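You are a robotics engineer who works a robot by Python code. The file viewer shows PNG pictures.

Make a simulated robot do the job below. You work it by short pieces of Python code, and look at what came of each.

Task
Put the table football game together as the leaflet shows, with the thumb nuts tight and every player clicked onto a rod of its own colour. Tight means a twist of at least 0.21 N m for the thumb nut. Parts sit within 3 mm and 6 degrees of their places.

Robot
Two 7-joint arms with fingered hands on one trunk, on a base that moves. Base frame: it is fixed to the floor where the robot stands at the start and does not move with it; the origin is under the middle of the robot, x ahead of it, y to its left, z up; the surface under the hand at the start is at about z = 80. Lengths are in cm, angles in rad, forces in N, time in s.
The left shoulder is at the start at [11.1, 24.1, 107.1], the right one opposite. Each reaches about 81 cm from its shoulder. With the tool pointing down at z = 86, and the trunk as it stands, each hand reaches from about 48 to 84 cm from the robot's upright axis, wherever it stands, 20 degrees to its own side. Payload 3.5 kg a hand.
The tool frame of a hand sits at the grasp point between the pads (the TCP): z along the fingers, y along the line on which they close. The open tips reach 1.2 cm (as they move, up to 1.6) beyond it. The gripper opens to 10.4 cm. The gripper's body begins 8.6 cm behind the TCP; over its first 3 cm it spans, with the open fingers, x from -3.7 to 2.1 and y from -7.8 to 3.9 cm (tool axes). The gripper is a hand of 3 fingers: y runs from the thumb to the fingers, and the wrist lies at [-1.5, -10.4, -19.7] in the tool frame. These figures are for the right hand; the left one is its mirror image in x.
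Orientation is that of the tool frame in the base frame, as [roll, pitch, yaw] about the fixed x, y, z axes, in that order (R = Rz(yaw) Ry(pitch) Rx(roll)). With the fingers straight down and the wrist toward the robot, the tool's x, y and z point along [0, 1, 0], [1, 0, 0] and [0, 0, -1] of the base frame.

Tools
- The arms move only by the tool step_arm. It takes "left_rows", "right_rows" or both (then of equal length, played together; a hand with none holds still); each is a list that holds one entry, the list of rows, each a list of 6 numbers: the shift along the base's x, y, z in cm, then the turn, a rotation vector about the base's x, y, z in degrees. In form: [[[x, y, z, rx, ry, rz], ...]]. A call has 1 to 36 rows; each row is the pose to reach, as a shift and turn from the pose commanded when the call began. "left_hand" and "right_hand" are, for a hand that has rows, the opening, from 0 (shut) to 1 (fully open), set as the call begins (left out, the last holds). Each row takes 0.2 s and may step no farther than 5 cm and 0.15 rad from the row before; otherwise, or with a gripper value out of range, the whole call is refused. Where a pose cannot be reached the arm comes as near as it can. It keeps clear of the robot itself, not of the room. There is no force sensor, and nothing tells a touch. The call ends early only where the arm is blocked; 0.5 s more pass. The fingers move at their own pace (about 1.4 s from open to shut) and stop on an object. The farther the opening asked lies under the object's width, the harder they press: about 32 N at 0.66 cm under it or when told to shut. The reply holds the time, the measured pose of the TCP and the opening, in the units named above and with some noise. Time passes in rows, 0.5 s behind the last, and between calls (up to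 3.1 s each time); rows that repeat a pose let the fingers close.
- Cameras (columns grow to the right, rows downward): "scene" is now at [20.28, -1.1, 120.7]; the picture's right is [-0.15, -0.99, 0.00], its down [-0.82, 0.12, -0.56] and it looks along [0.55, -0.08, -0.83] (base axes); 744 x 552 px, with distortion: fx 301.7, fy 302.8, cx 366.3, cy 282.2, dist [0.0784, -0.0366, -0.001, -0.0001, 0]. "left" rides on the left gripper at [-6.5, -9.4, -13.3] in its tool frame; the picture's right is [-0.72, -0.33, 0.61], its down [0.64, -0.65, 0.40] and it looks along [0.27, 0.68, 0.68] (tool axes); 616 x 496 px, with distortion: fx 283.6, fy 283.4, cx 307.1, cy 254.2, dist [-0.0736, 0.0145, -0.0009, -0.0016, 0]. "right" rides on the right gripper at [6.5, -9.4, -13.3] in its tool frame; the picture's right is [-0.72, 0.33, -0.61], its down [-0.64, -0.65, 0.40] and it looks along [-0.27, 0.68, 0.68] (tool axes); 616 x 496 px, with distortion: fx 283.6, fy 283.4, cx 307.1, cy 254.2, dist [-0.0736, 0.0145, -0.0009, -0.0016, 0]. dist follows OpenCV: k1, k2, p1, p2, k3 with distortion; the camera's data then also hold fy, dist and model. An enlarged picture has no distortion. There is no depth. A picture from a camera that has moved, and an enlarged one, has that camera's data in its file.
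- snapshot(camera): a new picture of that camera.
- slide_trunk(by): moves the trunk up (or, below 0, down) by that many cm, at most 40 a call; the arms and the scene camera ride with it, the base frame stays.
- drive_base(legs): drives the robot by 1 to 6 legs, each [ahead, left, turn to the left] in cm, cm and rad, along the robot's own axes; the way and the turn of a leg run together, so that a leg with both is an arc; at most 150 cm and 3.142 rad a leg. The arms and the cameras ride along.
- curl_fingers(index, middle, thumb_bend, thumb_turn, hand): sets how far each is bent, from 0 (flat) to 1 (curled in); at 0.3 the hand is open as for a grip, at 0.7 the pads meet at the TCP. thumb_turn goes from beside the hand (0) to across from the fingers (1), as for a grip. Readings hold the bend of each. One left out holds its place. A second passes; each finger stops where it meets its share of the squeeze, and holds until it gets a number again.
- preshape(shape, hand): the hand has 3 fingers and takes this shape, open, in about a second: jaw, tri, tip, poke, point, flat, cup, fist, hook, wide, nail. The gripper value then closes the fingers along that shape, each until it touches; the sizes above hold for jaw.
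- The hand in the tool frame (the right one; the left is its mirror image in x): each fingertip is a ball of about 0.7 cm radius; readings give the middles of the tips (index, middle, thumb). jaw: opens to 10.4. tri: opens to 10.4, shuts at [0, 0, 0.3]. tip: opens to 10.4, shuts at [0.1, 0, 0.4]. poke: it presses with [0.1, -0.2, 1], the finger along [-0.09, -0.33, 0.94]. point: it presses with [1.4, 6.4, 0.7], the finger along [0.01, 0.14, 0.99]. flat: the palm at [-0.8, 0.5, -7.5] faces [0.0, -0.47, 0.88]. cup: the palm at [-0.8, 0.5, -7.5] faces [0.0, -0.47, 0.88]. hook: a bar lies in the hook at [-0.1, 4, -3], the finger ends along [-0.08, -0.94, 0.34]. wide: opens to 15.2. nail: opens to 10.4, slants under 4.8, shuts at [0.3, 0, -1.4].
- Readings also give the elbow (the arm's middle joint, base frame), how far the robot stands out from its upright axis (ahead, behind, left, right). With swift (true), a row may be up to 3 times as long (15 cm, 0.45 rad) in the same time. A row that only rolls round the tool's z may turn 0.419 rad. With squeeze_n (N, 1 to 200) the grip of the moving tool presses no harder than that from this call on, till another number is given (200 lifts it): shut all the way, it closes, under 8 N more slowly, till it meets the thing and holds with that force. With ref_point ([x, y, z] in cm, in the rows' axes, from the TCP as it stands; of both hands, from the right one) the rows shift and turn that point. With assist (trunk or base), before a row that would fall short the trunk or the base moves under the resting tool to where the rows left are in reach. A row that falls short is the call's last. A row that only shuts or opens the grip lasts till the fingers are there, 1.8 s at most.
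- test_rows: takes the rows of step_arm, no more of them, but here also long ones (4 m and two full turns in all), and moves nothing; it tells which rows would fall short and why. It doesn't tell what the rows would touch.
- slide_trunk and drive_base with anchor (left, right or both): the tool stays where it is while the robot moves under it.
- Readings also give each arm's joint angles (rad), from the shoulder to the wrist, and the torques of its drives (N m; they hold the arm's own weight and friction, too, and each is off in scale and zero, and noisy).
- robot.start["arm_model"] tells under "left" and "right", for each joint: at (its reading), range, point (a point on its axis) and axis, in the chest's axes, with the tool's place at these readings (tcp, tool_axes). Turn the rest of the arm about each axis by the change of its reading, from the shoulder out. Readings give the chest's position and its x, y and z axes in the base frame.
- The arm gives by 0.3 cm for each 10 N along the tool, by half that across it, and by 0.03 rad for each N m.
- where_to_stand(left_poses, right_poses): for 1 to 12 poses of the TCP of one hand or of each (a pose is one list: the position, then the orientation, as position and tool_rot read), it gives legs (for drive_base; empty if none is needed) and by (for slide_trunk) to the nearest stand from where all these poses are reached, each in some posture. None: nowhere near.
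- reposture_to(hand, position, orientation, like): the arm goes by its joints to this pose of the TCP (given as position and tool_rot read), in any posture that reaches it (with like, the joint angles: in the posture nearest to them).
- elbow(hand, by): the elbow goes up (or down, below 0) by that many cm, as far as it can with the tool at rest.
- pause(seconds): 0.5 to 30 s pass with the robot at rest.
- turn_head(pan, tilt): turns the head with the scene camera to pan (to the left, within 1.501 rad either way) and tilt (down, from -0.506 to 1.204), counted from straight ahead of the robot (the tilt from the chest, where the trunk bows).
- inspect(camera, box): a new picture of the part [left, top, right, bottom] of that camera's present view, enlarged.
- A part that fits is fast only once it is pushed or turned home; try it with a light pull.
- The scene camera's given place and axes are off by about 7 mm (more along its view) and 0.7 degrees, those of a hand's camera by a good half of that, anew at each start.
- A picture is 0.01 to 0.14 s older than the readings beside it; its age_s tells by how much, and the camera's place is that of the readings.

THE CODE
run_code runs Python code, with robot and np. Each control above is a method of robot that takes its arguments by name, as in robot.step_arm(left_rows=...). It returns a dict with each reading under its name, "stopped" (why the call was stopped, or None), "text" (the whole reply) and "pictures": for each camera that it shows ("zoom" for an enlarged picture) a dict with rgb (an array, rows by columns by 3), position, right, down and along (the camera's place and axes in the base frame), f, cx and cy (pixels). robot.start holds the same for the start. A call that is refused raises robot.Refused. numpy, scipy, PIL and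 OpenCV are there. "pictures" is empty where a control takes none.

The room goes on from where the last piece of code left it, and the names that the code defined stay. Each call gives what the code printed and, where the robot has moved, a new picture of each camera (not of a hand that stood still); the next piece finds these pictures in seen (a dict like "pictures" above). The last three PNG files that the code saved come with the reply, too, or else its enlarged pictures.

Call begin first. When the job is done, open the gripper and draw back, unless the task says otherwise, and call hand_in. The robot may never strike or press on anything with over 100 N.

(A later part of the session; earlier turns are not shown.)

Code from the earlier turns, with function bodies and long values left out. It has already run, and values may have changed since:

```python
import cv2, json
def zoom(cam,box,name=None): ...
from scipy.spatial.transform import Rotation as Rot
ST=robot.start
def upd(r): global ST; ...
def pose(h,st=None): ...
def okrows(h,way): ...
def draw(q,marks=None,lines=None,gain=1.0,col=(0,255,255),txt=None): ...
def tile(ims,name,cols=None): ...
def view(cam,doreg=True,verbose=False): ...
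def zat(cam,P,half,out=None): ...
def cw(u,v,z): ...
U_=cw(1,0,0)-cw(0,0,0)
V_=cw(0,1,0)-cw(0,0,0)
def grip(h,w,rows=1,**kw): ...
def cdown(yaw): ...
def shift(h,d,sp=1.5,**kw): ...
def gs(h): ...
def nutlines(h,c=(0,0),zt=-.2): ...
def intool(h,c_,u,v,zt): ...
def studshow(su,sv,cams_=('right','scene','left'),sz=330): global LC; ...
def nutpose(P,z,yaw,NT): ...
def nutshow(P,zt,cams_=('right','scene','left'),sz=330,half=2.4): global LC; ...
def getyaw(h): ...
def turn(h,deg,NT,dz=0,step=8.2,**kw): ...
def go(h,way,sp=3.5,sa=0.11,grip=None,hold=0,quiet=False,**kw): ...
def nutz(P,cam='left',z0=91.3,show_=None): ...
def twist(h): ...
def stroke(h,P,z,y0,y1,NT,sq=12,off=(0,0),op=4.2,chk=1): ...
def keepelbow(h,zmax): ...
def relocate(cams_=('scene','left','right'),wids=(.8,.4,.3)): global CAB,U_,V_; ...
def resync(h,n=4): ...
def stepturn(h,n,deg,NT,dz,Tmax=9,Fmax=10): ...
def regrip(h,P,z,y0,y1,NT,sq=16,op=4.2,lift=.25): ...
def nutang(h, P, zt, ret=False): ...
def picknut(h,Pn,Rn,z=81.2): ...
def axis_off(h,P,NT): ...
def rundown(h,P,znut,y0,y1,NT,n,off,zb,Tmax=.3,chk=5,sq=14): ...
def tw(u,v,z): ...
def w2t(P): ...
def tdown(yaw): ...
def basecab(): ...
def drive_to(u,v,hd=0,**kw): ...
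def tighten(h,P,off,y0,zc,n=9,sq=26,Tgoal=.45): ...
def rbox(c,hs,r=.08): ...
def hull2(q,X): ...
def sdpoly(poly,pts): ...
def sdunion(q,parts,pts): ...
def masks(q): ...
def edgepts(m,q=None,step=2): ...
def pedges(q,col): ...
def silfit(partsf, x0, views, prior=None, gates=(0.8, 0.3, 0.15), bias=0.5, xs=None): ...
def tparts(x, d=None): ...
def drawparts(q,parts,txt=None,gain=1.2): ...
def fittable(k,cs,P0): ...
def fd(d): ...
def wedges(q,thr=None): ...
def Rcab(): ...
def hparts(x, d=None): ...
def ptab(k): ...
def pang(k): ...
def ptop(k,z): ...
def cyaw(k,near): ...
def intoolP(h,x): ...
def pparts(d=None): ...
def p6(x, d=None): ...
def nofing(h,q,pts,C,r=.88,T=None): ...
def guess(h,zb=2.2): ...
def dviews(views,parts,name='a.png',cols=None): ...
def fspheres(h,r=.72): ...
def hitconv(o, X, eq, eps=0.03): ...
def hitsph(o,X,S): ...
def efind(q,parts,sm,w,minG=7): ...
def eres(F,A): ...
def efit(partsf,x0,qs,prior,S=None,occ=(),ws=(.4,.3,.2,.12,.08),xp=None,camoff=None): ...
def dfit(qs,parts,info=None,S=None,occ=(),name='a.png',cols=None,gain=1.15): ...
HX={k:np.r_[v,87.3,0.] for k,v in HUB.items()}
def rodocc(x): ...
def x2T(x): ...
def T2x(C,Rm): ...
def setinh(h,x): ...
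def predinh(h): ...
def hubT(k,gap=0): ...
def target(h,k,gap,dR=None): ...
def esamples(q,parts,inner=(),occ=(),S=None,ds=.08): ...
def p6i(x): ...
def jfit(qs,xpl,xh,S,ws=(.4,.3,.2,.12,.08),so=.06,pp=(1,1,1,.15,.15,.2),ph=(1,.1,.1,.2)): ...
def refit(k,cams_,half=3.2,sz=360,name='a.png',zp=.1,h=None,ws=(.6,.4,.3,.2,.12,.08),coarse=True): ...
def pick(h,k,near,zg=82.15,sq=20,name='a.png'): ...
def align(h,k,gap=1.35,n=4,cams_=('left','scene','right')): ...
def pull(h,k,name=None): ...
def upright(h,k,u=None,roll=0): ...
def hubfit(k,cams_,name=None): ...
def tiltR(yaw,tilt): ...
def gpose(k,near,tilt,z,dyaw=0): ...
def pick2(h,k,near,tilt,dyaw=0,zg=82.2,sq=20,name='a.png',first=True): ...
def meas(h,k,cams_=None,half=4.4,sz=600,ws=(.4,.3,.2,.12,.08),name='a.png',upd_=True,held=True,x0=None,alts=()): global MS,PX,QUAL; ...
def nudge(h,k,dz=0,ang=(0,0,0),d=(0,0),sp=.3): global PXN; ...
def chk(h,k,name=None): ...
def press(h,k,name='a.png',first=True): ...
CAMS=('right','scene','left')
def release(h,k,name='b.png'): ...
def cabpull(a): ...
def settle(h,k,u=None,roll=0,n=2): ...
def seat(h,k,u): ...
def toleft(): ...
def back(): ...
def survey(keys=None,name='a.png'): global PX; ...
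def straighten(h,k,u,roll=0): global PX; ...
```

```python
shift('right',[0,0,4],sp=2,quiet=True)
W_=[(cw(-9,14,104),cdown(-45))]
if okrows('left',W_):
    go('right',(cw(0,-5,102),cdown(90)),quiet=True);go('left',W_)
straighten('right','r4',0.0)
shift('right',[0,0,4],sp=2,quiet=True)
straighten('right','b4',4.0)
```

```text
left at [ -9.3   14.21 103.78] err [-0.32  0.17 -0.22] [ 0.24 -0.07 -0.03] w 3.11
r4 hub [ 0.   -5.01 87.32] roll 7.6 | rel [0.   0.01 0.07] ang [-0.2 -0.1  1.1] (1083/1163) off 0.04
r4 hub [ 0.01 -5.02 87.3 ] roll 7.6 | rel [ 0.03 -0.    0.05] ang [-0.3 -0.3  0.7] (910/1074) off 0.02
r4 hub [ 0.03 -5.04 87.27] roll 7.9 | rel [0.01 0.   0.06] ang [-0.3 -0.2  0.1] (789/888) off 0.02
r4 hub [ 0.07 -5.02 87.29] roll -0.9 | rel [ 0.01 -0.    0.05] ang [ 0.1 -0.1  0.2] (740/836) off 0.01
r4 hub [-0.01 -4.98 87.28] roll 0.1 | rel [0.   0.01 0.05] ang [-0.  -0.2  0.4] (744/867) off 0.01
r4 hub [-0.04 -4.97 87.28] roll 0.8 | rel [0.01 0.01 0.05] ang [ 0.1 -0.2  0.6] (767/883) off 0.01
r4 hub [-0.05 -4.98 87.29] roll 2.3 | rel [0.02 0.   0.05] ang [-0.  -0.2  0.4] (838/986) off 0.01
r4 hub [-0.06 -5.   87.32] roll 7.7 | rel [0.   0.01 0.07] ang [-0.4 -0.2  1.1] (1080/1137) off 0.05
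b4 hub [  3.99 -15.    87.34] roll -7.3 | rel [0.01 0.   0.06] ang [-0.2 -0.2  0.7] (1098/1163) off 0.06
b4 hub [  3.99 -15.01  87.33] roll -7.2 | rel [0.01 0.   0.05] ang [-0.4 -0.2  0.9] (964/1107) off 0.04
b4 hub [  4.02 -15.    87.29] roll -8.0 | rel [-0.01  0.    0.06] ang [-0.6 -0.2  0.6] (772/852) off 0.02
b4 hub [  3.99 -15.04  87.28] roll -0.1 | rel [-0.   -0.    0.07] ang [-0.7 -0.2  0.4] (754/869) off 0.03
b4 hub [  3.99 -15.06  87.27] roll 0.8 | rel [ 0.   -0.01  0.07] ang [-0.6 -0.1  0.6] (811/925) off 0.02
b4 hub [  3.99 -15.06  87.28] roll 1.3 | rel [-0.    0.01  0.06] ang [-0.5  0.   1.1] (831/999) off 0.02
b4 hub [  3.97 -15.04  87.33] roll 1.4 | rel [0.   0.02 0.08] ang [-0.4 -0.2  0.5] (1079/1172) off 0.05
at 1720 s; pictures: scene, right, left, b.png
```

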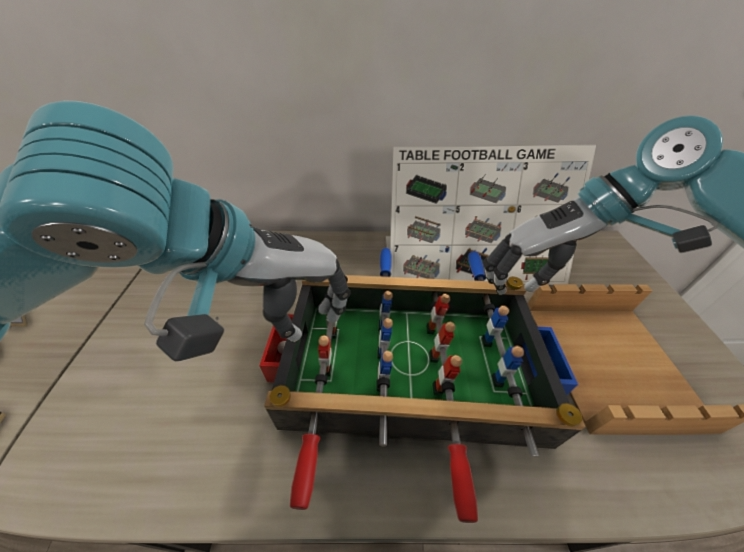

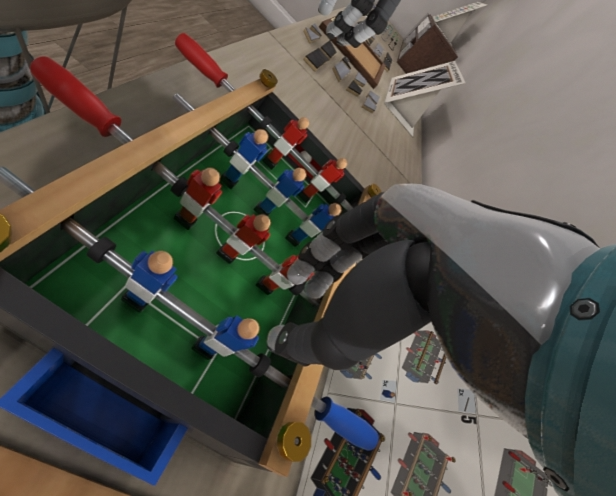

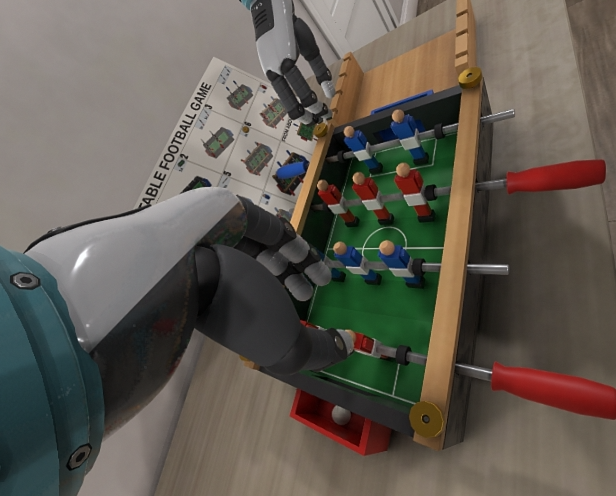

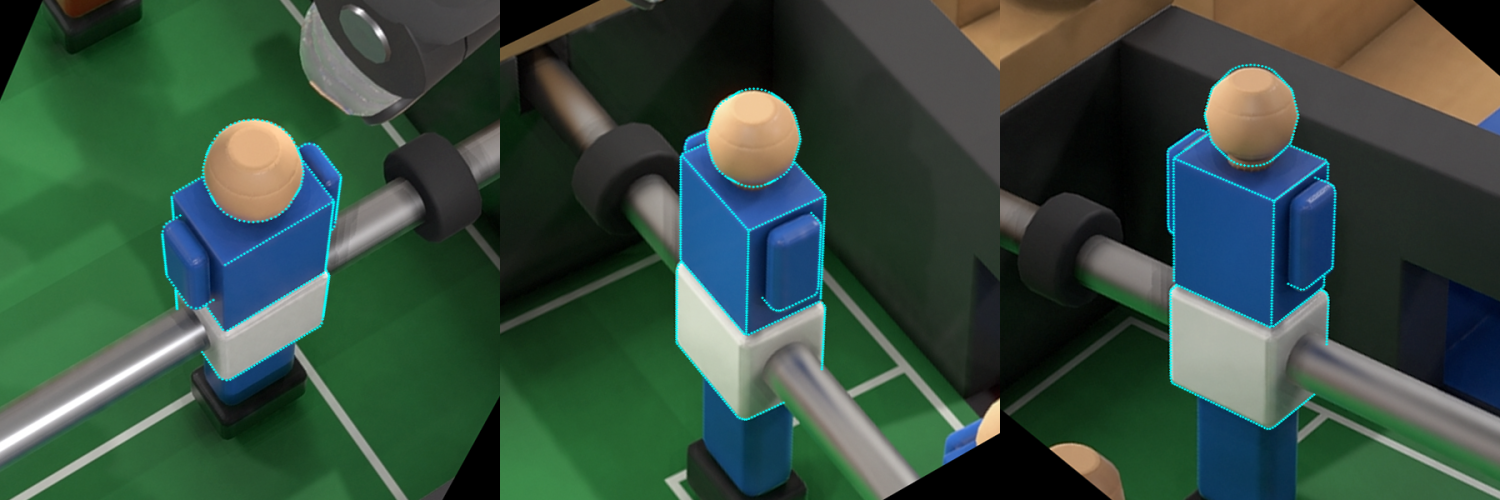

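```python
h='right';k='r4'
shift(h,[0,0,4],sp=2,quiet=True)
Ch,Rh=hubT(k);Rm=Rh@Rcab().T@cdown(90);P=Ch+Rh[:,2]*2.25+V_*.08
go(h,[(P+[0,0,11],cdown(90)),(P+Rh[:,2]*6,Rm)],quiet=True);grip(h,3.3,squeeze_n=3)
go(h,(P,Rm),sp=1.2,quiet=True);meas(h,k,held=False,name=None)
grip(h,0,rows=3,squeeze_n=3);grip(h,0,rows=3,squeeze_n=20)
settle(h,k,0,-2,n=2)
shift(h,[0,0,.15],quiet=True);shift(h,-V_*.15,quiet=True);meas(h,k,held=False,name=None)
shift(h,[0,0,-.2],quiet=True);meas(h,k,held=False,name='a.png');print(twist(h))
```

```text
r4 hub [-0.05 -5.01 87.3 ] roll 7.4 | rel [ 0.03 -0.01  0.04] ang [-0.1 -0.3  0.4] (939/1093) off 0.01
r4 hub [-0.04 -5.02 87.3 ] roll 6.2 | rel [0.   0.   0.06] ang [-0.2 -0.2 -0.4] (752/848) off 0.01
r4 hub [ 0.15 -4.98 87.39] roll -1.9 | rel [-0.02  0.03  0.07] ang [ 0.  -0.7  1. ] (728/834) off 0.03
r4 hub [ 0.02 -5.02 87.39] roll -1.8 | rel [-0.01  0.04  0.06] ang [ 0.4 -0.6  1.7] (710/843) off 0.02
r4 hub [-0.04 -5.03 87.33] roll -1.3 | rel [0.01 0.01 0.03] ang [ 0.3 -0.3  0.4] (723/826) off 0.03
(np.float64(-0.025294473260559162), array([ 1.77,  0.82, -0.56]))
at 1732 s; pictures: scene, right, a.png
```

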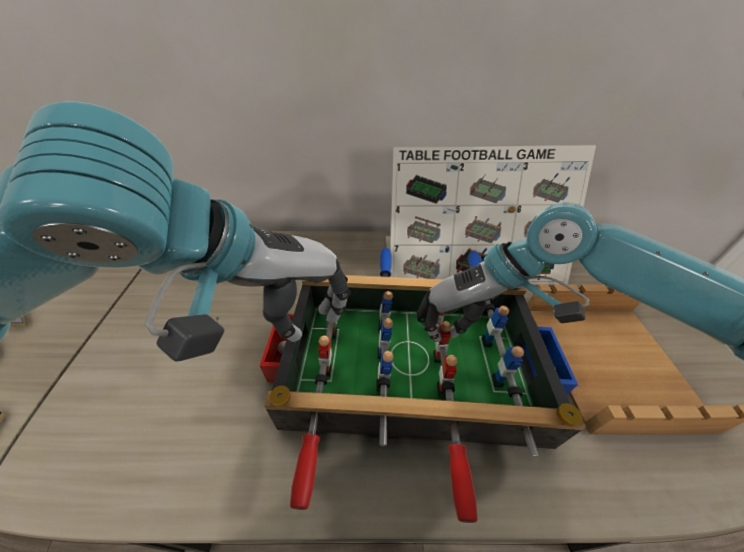

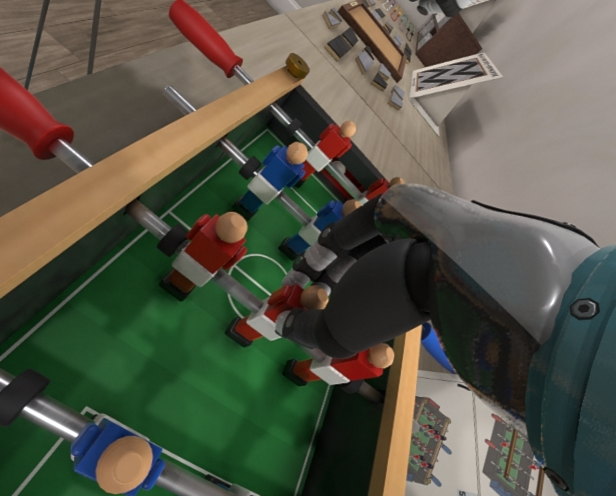

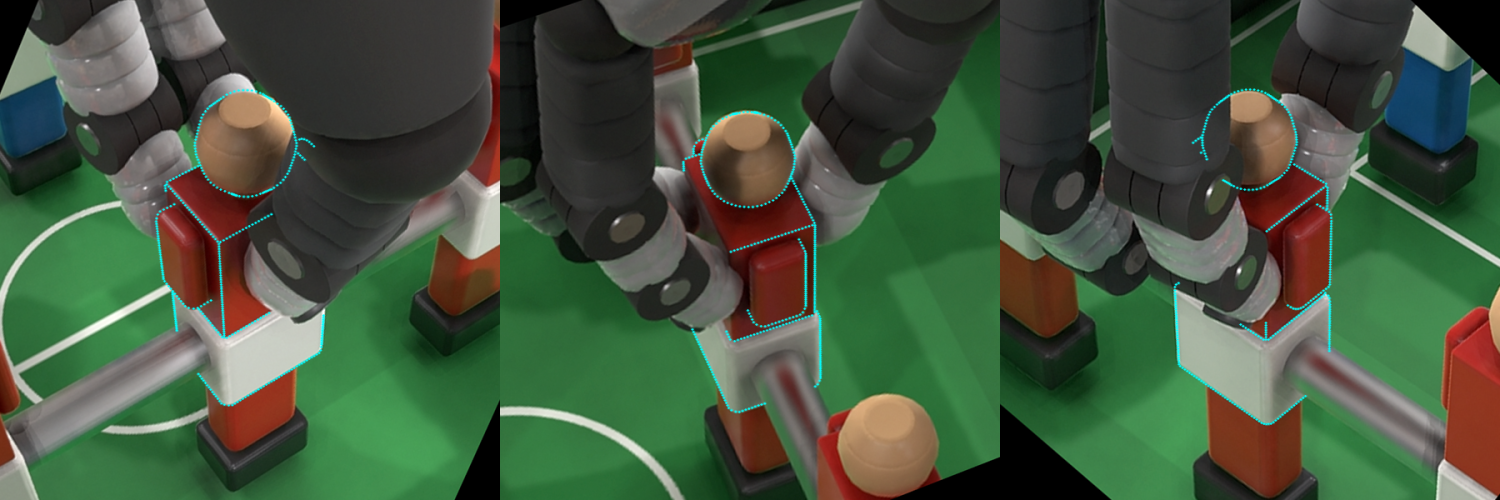

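```python
shift(h,-V_*.06+[0,0,-.12],quiet=True);meas(h,k,held=False,name=None)
release(h,k)
```

```text
r4 hub [-0.04 -5.04 87.29] roll -0.9 | rel [0.01 0.01 0.04] ang [ 0.1 -0.2  0.5] (720/826) off 0.02
r4 hub [-0.03 -5.05 87.27] roll 0.1 | rel [0.01 0.01 0.05] ang [-0.  -0.3  0.4] (726/863) off 0.02
r4 hub [-0.04 -5.05 87.26] roll 1.4 | rel [0.03 0.02 0.04] ang [ 0.  -0.3  0.5] (819/980) off 0.02
r4 hub [-0.05 -5.05 87.33] roll 1.1 | rel [-0.   -0.    0.06] ang [-0.1 -0.1  1.2] (1016/1094) off 0.03
at 1739 s; pictures: scene, right, b.png
```

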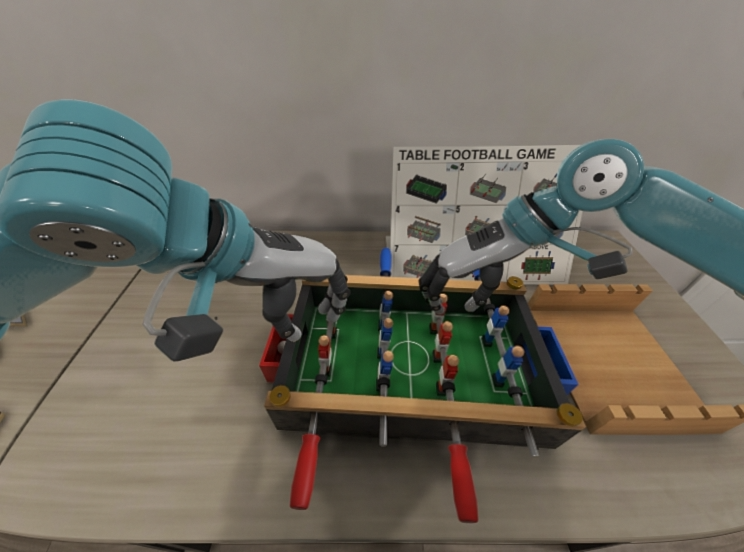

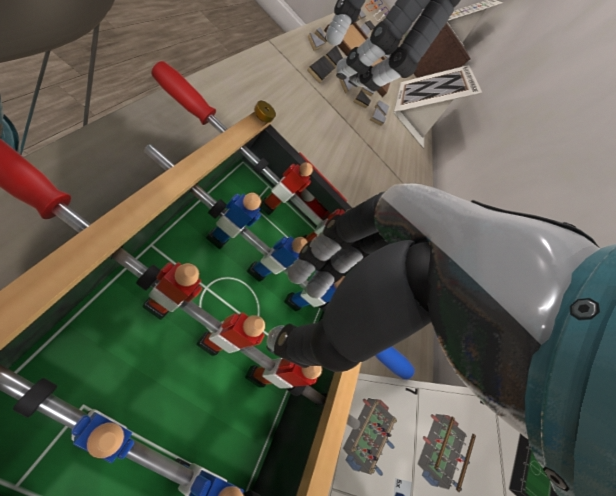

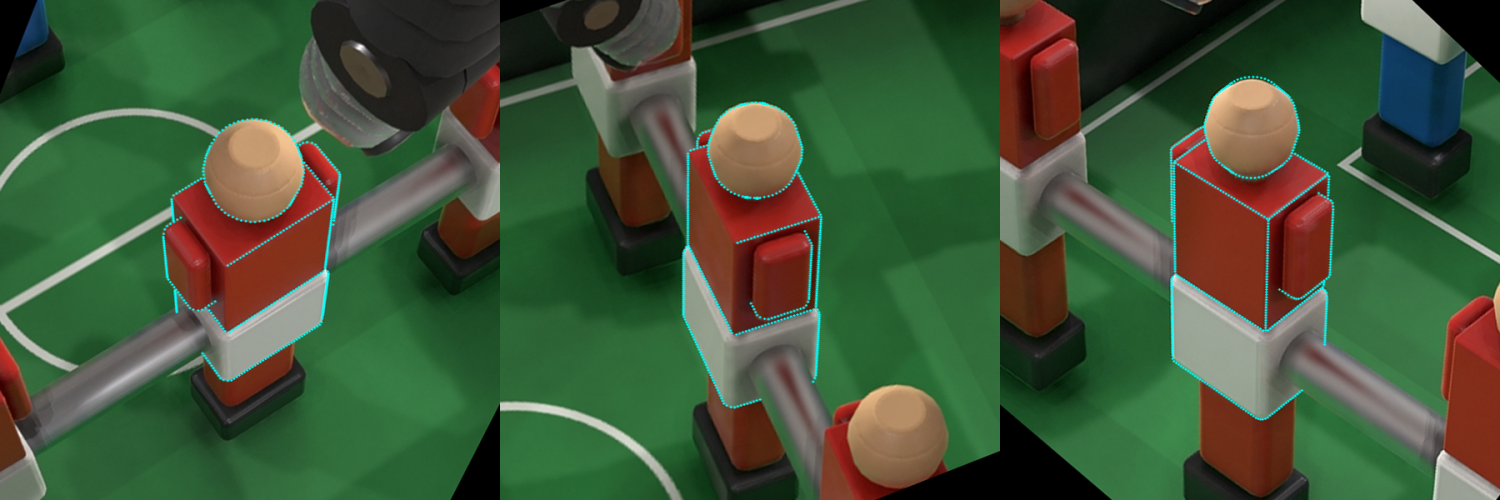

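```python
shift('right',[0,0,6],sp=2,quiet=True)
go('right',(cw(-6,-24,108),cdown(50)))
go('left',(cw(-10,28,109),cdown(-42)))
upd(robot.pause(seconds=25))
relocate()
HX['r1']=HX['r2']+[8,0,0,0];HX['r3']=HX['r4']+[6.2,0,0,0];HX['r5']=HX['r4']-[6.2,0,0,0];HX['b5']=HX['b4']-[8,0,0,0]
survey()
zoom('scene',[388,140,600,290],'b.png');zoom('scene',[250,230,600,530],'c.png');
```

```text
right at [ -6.19 -24.   107.87] err [-0.19 -0.02 -0.13] [ 0.11 -0.21  0.08] w 3.09
left at [-10.41  28.24 108.89] err [-0.43  0.19 -0.11] [ 0.07 -0.09 -0.11] w 3.11
cab 46.20 -7.03 7.02 n=372 rms 0.086
r1 [ 3.99 14.95 87.33] roll 1.9 rel [ 0.01 -0.02  0.07] [ 0.4 -0.2 -1.1] 1102 1189
r2 [-3.99 14.95 87.32] roll 2.2 rel [-0.   -0.01  0.07] [ 0.1  0.  -0.6] 1012 1078
b1 [ 6.19  5.02 87.32] roll 5.3 rel [ 0.01 -0.    0.06] [-0.3 -0.4 -0.1] 1067 1163
b2 [ 0.01  5.01 87.31] roll 5.3 rel [-0.    0.    0.06] [-0.2 -0.1  0.2] 1108 1174
b3 [-6.17  5.01 87.3 ] roll 5.3 rel [-0.    0.01  0.06] [-0.4 -0.1  1.1] 1036 1106
r3 [ 6.13 -5.04 87.33] roll 1.3 rel [0.01 0.   0.07] [-0.2 -0.4  0.1] 1095 1170
r4 [-0.06 -5.04 87.32] roll 1.0 rel [-0.   -0.    0.07] [ 0.2 -0.1  1. ] 1101 1189
r5 [-6.24 -5.04 87.31] roll 1.3 rel [-0.01  0.    0.07] [-0.1 -0.1 -0.4] 1039 1099
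b4 [  3.96 -15.03  87.33] roll 1.3 rel [0.01 0.01 0.07] [-0.3 -0.3  0.6] 1125 1255
b5 [ -4.03 -15.03  87.34] roll 1.0 rel [0.   0.   0.07] [ 0.1 -0.   0.3] 1117 1201
at 1769 s; pictures: scene, right, left, a.png, b.png, c.png
```

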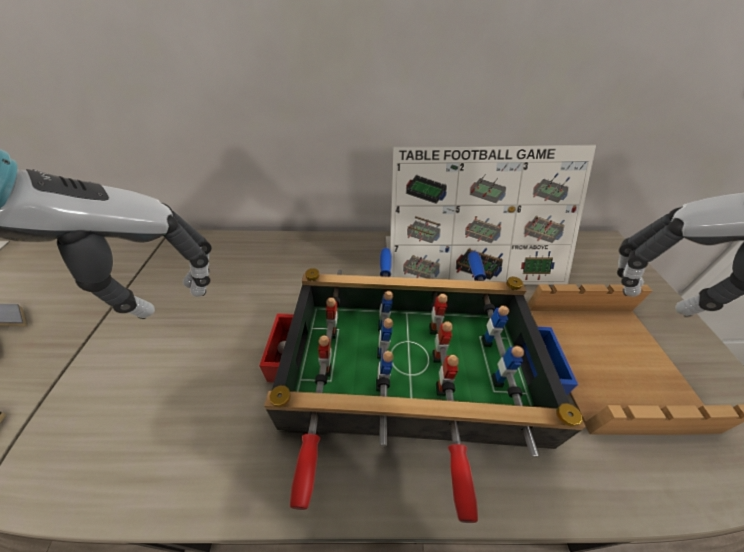

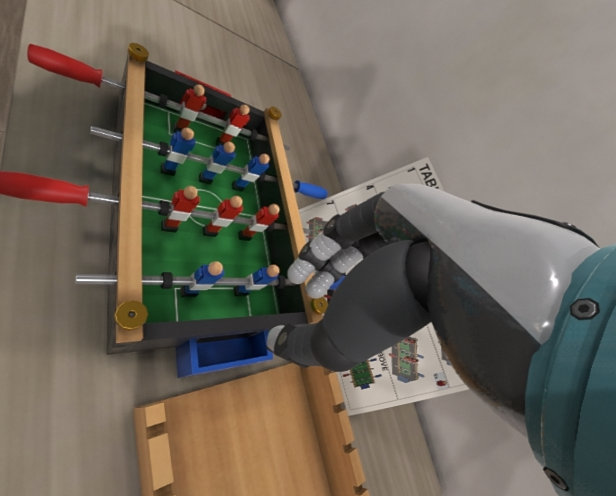

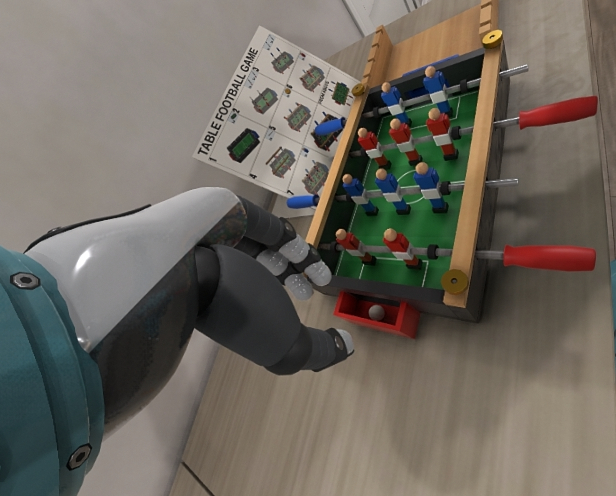

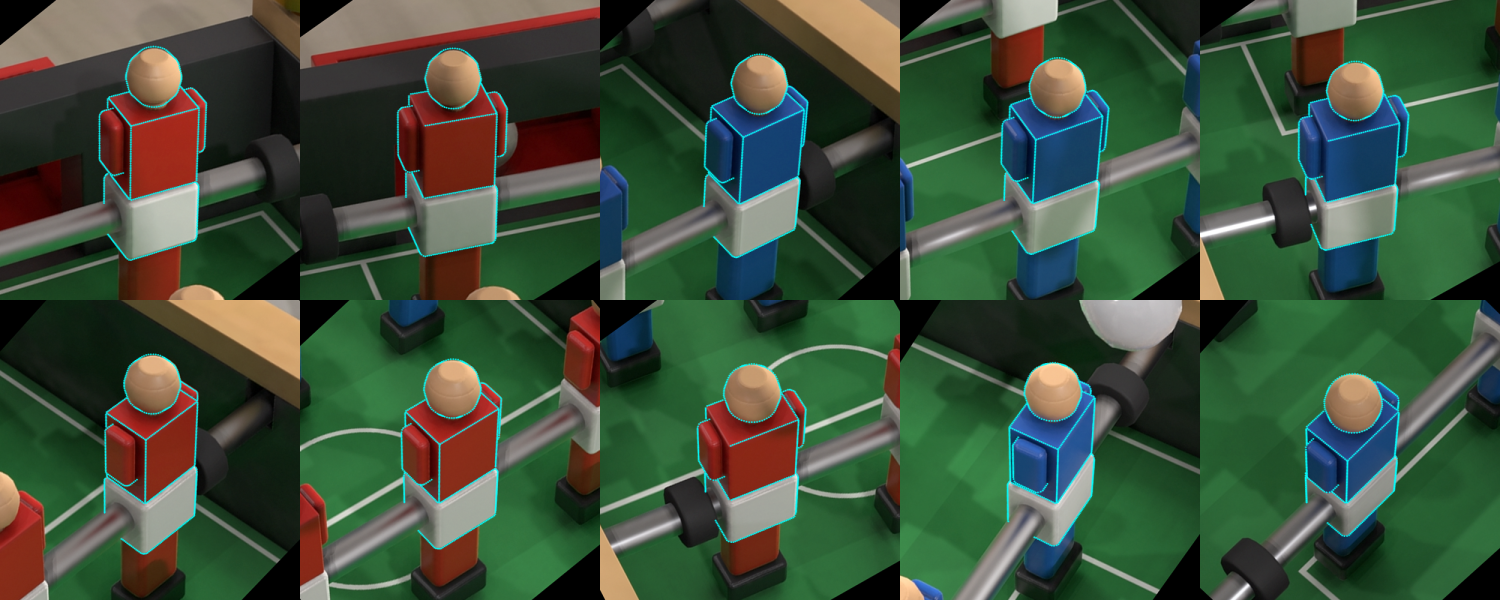

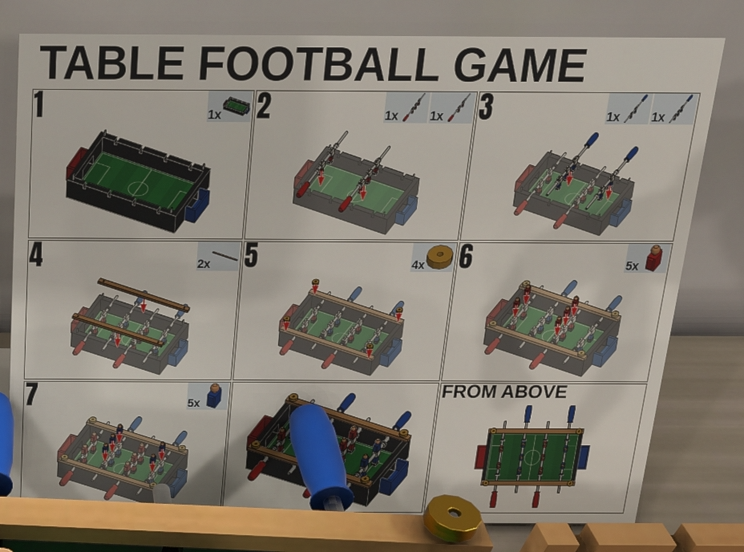

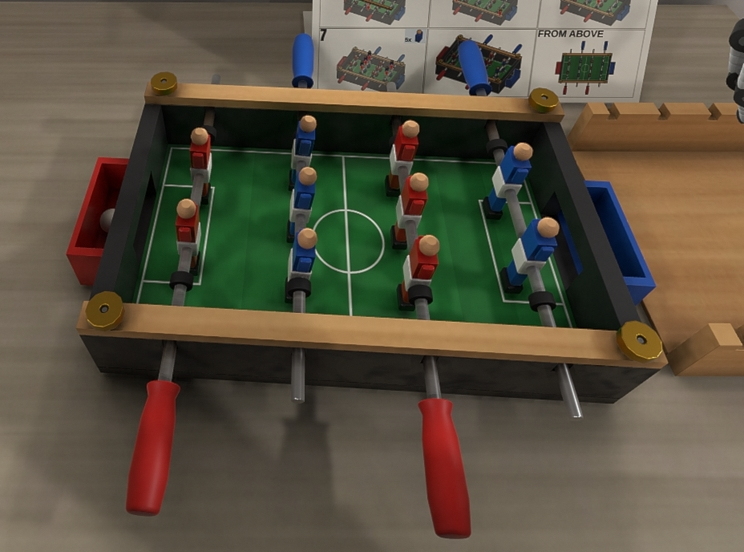

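```python
h='right';k='b2'
Ch,Rh=hubT(k);Rm=Rh@Rcab().T@cdown(90);P=Ch+Rh[:,2]*2.25+V_*.08
go(h,[(cw(-1,-6,105),cdown(80)),(P+[0,0,11],cdown(90)),(P+Rh[:,2]*6,Rm)],quiet=True);grip(h,3.3,squeeze_n=3)
meas(h,k,held=False,name=None)
go(h,(P,Rm),sp=1.2,quiet=True);meas(h,k,held=False,name=None)
grip(h,0,rows=3,squeeze_n=3);grip(h,0,rows=3,squeeze_n=20)
settle(h,k,0,-2,n=2)
shift(h,[0,0,.15],quiet=True);shift(h,-V_*.15,quiet=True);meas(h,k,held=False,name=None)
shift(h,[0,0,-.2],quiet=True);meas(h,k,held=False,name=None)
shift(h,-V_*.05+[0,0,-.1],quiet=True);meas(h,k,held=False,name='a.png');print(twist(h))
```

```text
b2 hub [ 0.02  5.02 87.32] roll 5.3 | rel [-0.    0.01  0.07] ang [-0.3 -0.1  0.4] (1026/1063) off 0.04
b2 hub [ 0.02  5.01 87.3 ] roll 5.3 | rel [0.02 0.01 0.05] ang [-0.1 -0.2 -0.2] (832/1040) off 0.03
b2 hub [ 0.04  5.03 87.26] roll 3.9 | rel [0.01 0.01 0.07] ang [-0.6 -0.2 -0.6] (736/824) off 0.02
b2 hub [ 0.09  5.04 87.28] roll -2.5 | rel [0.01 0.01 0.05] ang [-0.1 -0.4 -0.8] (754/855) off 0.02
b2 hub [ 0.11  4.98 87.44] roll -2.0 | rel [0.03 0.01 0.07] ang [1.2 0.9 0.7] (709/842) off 0.04
b2 hub [ 0.09  4.98 87.34] roll -1.5 | rel [0.02 0.04 0.04] ang [ 0.8 -0.4  0.9] (721/846) off 0.03
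b2 hub [ 0.1   4.98 87.3 ] roll -2.2 | rel [0.01 0.03 0.04] ang [ 1.2 -0.4  0.8] (710/843) off 0.03
(np.float64(0.11940814520749629), array([ 0.18,  1.12, -0.6 ]))
at 1780 s; pictures: scene, right, a.png
```

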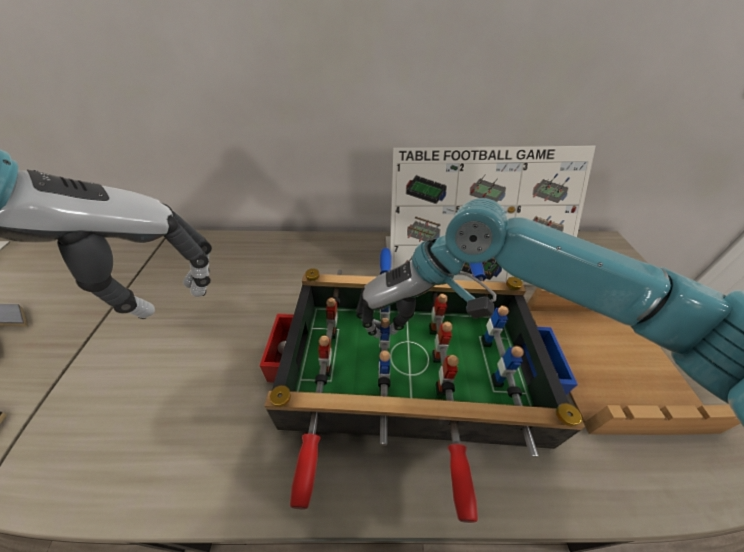

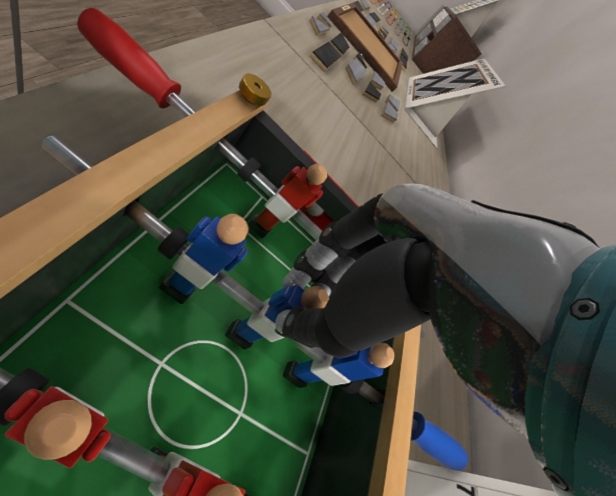

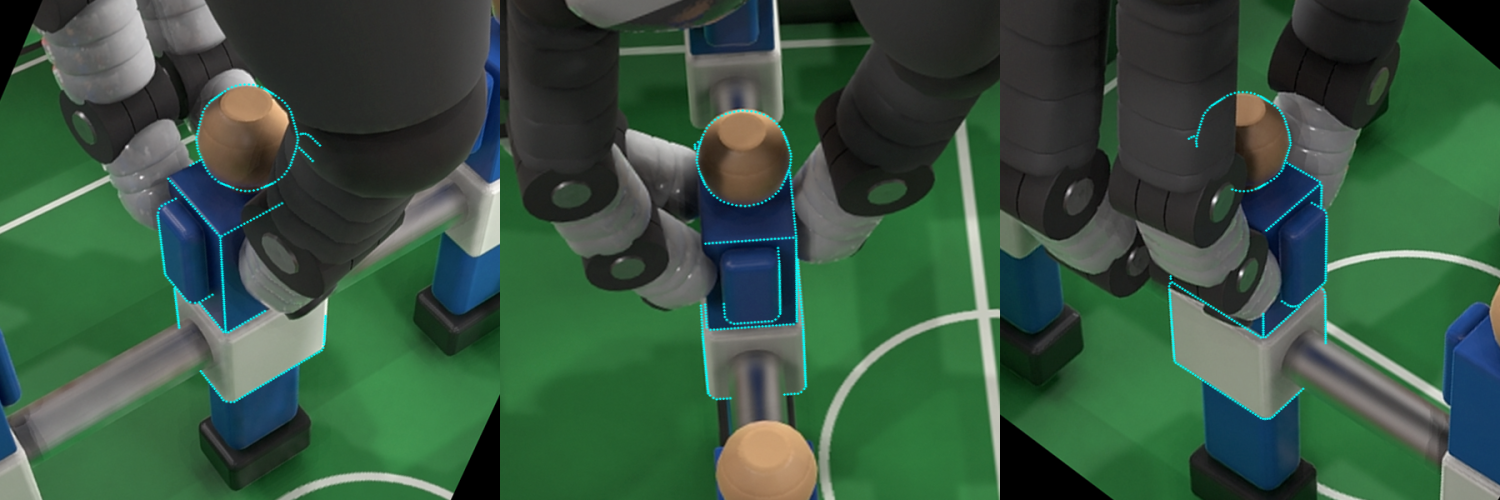

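```python
shift(h,-V_*.1-U_*.08,quiet=True);meas(h,k,held=False,name=None)
if HX[k][3]<np.radians(-1):shift(h,-V_*.07,quiet=True);meas(h,k,held=False,name=None)
release(h,k)
shift('right',[0,0,6],sp=2,quiet=True)
go('right',(cw(-6,-24,108),cdown(50)))
upd(robot.pause(seconds=30))
HX['b1']=HX['b2']+[6.2,0,0,0];HX['b3']=HX['b2']-[6.2,0,0,0]
survey()
upd(robot.pause(seconds=30))
survey(['r2','b2','r4','b5'],'c.png')
```

```text
b2 hub [ 0.05  4.97 87.28] roll 0.5 | rel [0.01 0.05 0.05] ang [-0.2 -0.4  0.8] (712/840) off 0.02
b2 hub [ 0.01  4.97 87.27] roll 2.8 | rel [0.01 0.03 0.06] ang [-0.3 -0.2 -0.1] (723/841) off 0.02
b2 hub [-0.    4.97 87.29] roll 3.1 | rel [0.02 0.02 0.05] ang [-0.2 -0.2 -0.1] (816/957) off 0.03
b2 hub [-0.02  4.96 87.33] roll 3.3 | rel [0.   0.02 0.07] ang [-0.6 -0.1  0.5] (1028/1092) off 0.05
right at [ -6.22 -23.93 107.8 ] err [-0.23  0.04 -0.2 ] [-0.14 -0.18  0.23] w 2.99
r1 [ 3.98 14.96 87.34] roll 2.4 rel [ 0.01 -0.01  0.08] [ 0.3 -0.2 -1.1] 1095 1183
r2 [-4.   14.96 87.33] roll 2.6 rel [-0.   -0.01  0.08] [ 0.1  0.  -0.6] 1019 1080
b1 [ 6.16  4.98 87.34] roll 3.2 rel [0.01 0.   0.07] [-0.6 -0.4  0.1] 1092 1167
b2 [-0.03  4.97 87.34] roll 3.0 rel [0.   0.01 0.07] [-0.4 -0.1  0.3] 1098 1169
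b3 [-6.21  4.96 87.33] roll 3.2 rel [-0.    0.01  0.06] [-0.6 -0.1  1.1] 1041 1109
r3 [ 6.13 -5.03 87.34] roll 1.4 rel [0.   0.   0.07] [-0.1 -0.3  0.2] 1076 1168
r4 [-0.06 -5.03 87.33] roll 1.2 rel [-0.   -0.    0.07] [ 0.1 -0.1  1. ] 1111 1185
r5 [-6.24 -5.04 87.34] roll 1.5 rel [-0.01  0.    0.07] [-0.2  0.  -0.4] 1030 1100
b4 [  3.97 -15.02  87.34] roll 1.3 rel [0.01 0.01 0.07] [-0.3 -0.2  0.5] 1129 1255
b5 [ -4.03 -15.03  87.35] roll 1.2 rel [0.   0.01 0.07] [-0.2 -0.   0.3] 1124 1208
r2 [-4.   14.96 87.33] roll 2.5 rel [-0.   -0.01  0.08] [ 0.1  0.  -0.6] 1025 1081
b2 [-0.03  4.97 87.34] roll 3.1 rel [-0.    0.01  0.07] [-0.4 -0.1  0.3] 1098 1169
r4 [-0.06 -5.03 87.34] roll 1.2 rel [-0.    0.    0.07] [ 0.1 -0.1  1. ] 1106 1192
b5 [ -4.03 -15.03  87.35] roll 1.4 rel [0.   0.01 0.07] [-0.4 -0.   0.3] 1118 1204
at 1852 s; pictures: scene, right, b.png, a.png, c.png
```

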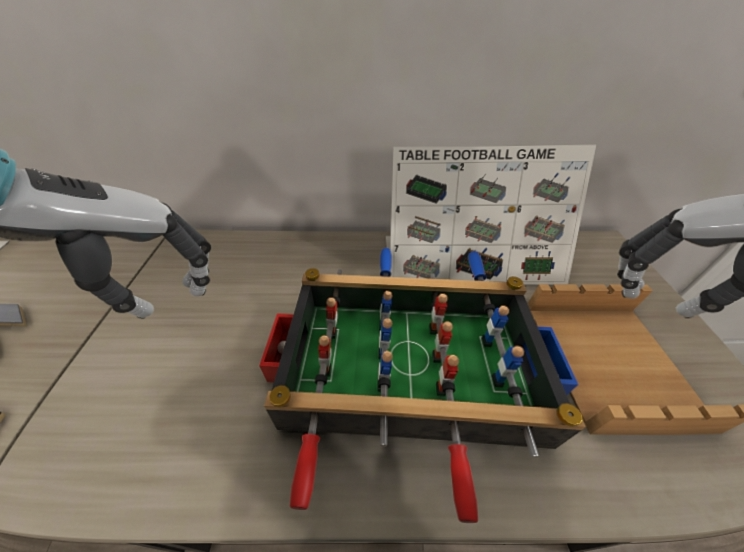

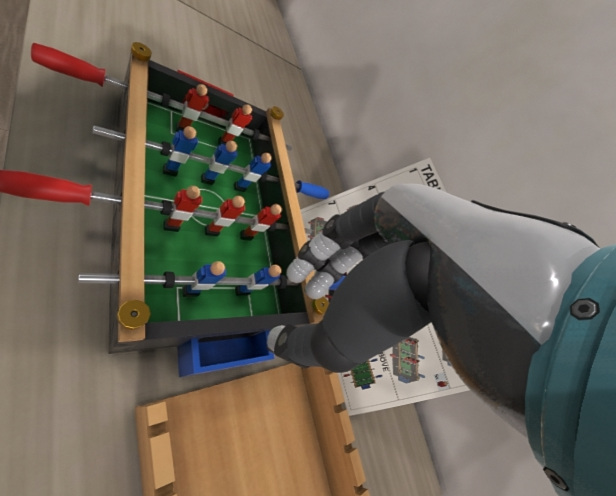

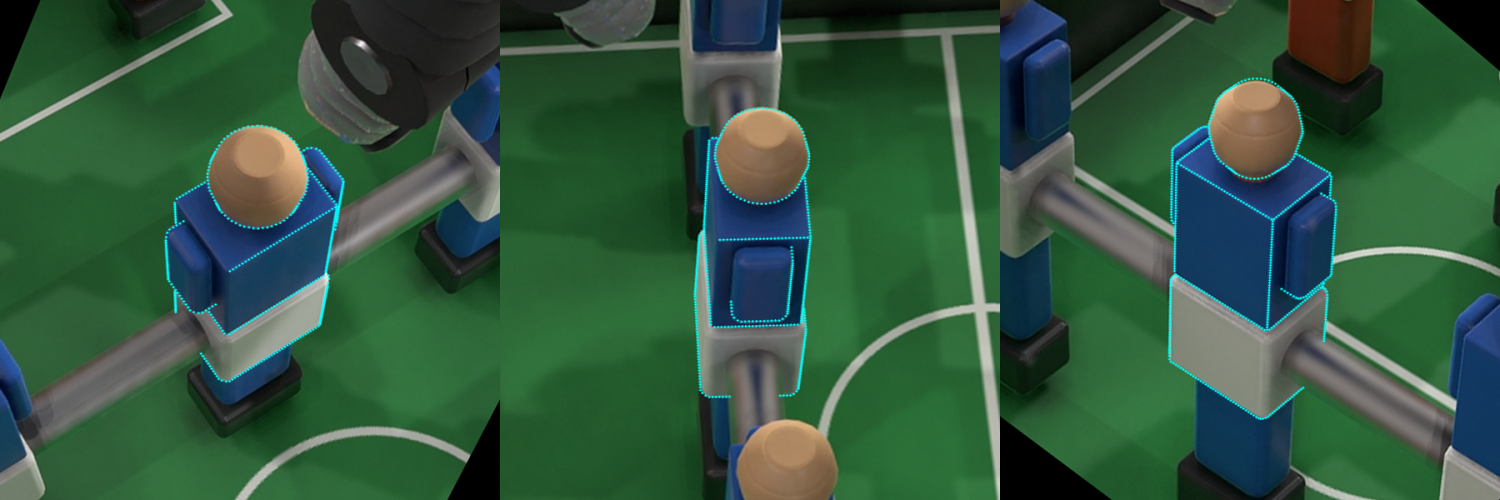

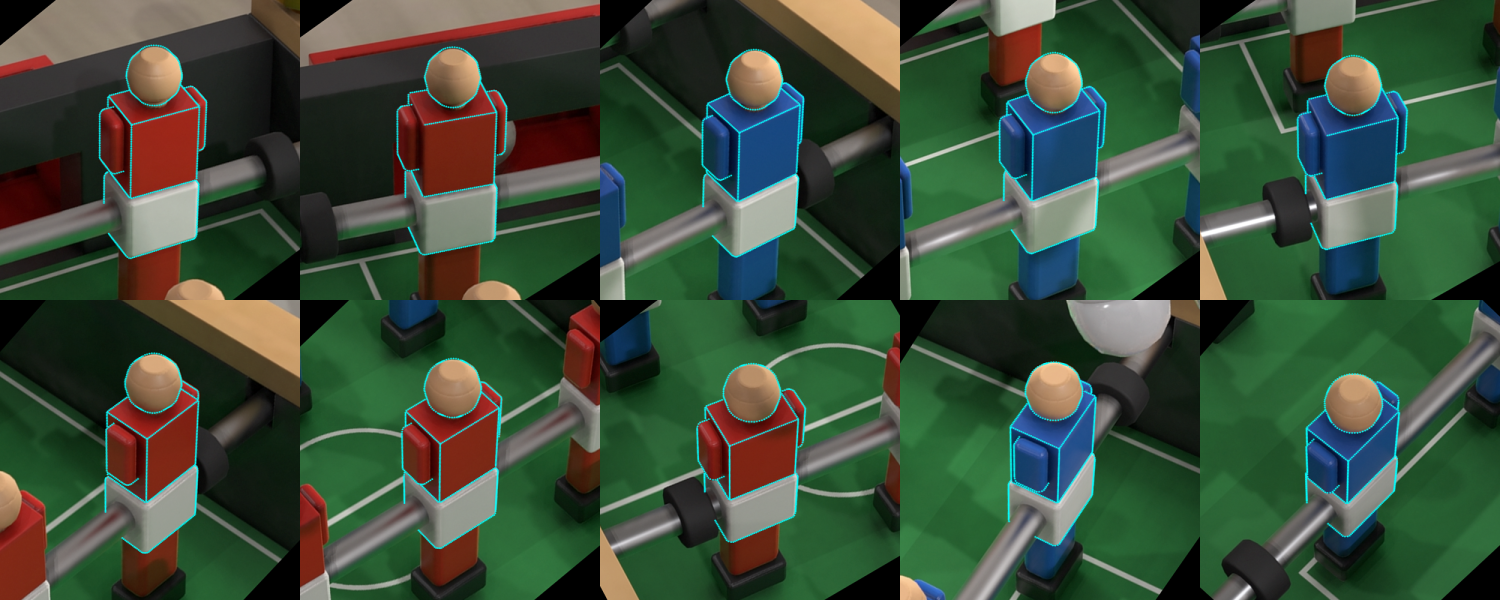

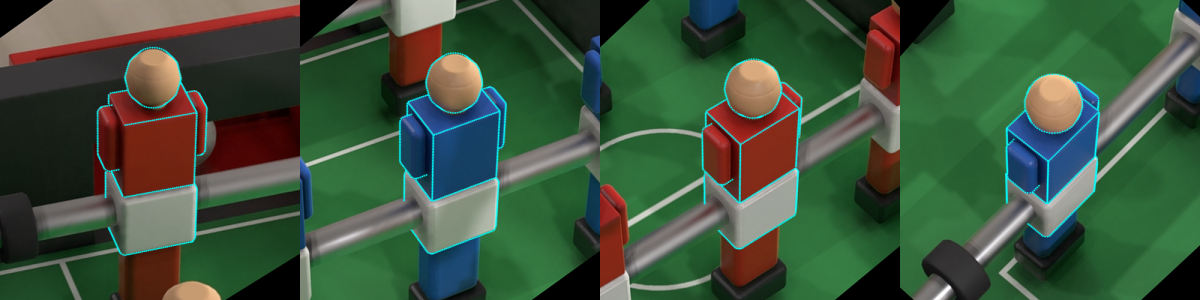

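```python
ims=[]
for cam in ['scene','left','right']:
    view(cam,True)
    for u,v in [(12.38,19.82),(12.38,-19.82),(-12.38,19.82),(-12.38,-19.82)]:
        G=cw(u,v,90.2);c_=zat(cam,G,3,300)
        ims.append(draw(c_,lines=[[cw(u+1.7*np.cos(t),v+1.7*np.sin(t),90.92) for t in np.linspace(0,6.283,40)]]))
tile(ims,'a.png',4)
grip('left',10.4,squeeze_n=200);grip('right',10.4,squeeze_n=200)
drive_to(-68,8,0)
print([w2t(pose(h)[0]) for h in ('left','right')],ST['left_gripper_width'],ST['right_gripper_width'])
upd(robot.turn_head(pan=0,tilt=0.62));zoom('scene',[230,170,600,440],'b.png');
```

```text
base None (array([-67.45,   8.27]), -0.3) chest [-62.47   8.09 117.67]
[array([-29.38,  28.71, 108.92]), array([-28.26, -23.46, 107.85])] 10.2 9.63
at 1863 s; pictures: scene, right, left, a.png, b.png
```

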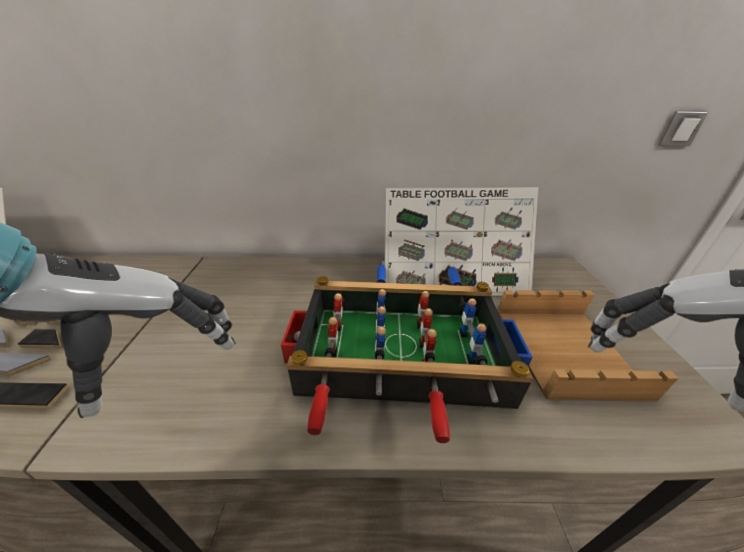

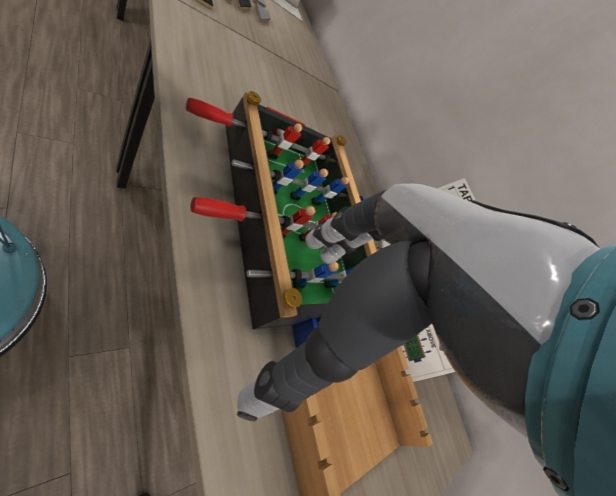

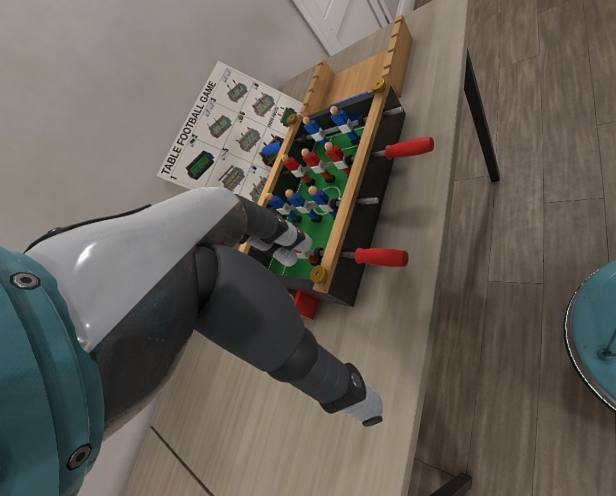

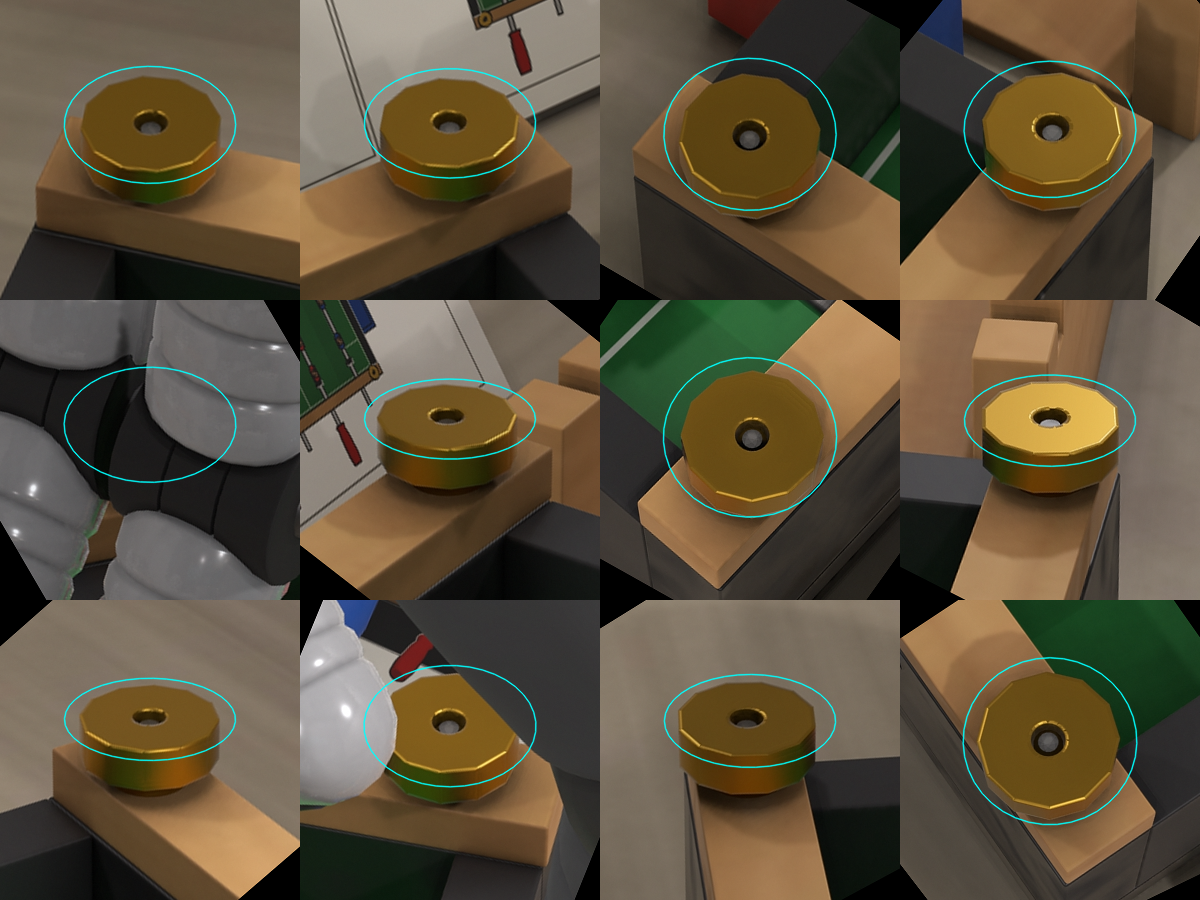

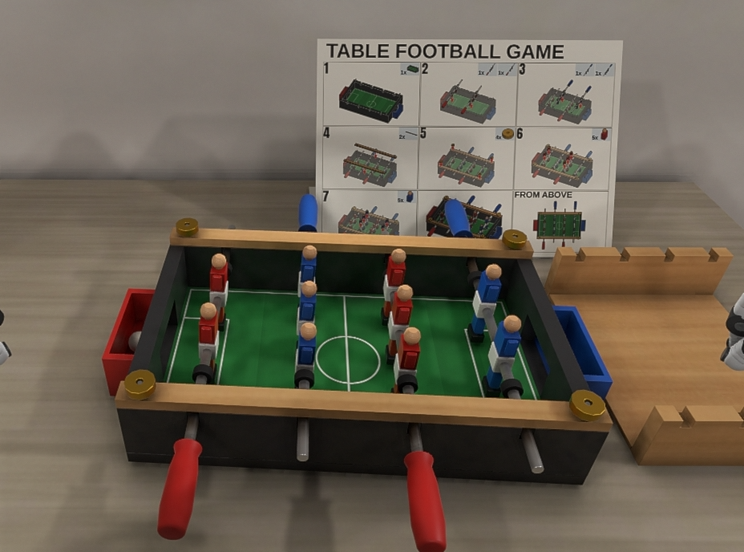

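Request:
hand_in()

```text
Handed in.
```

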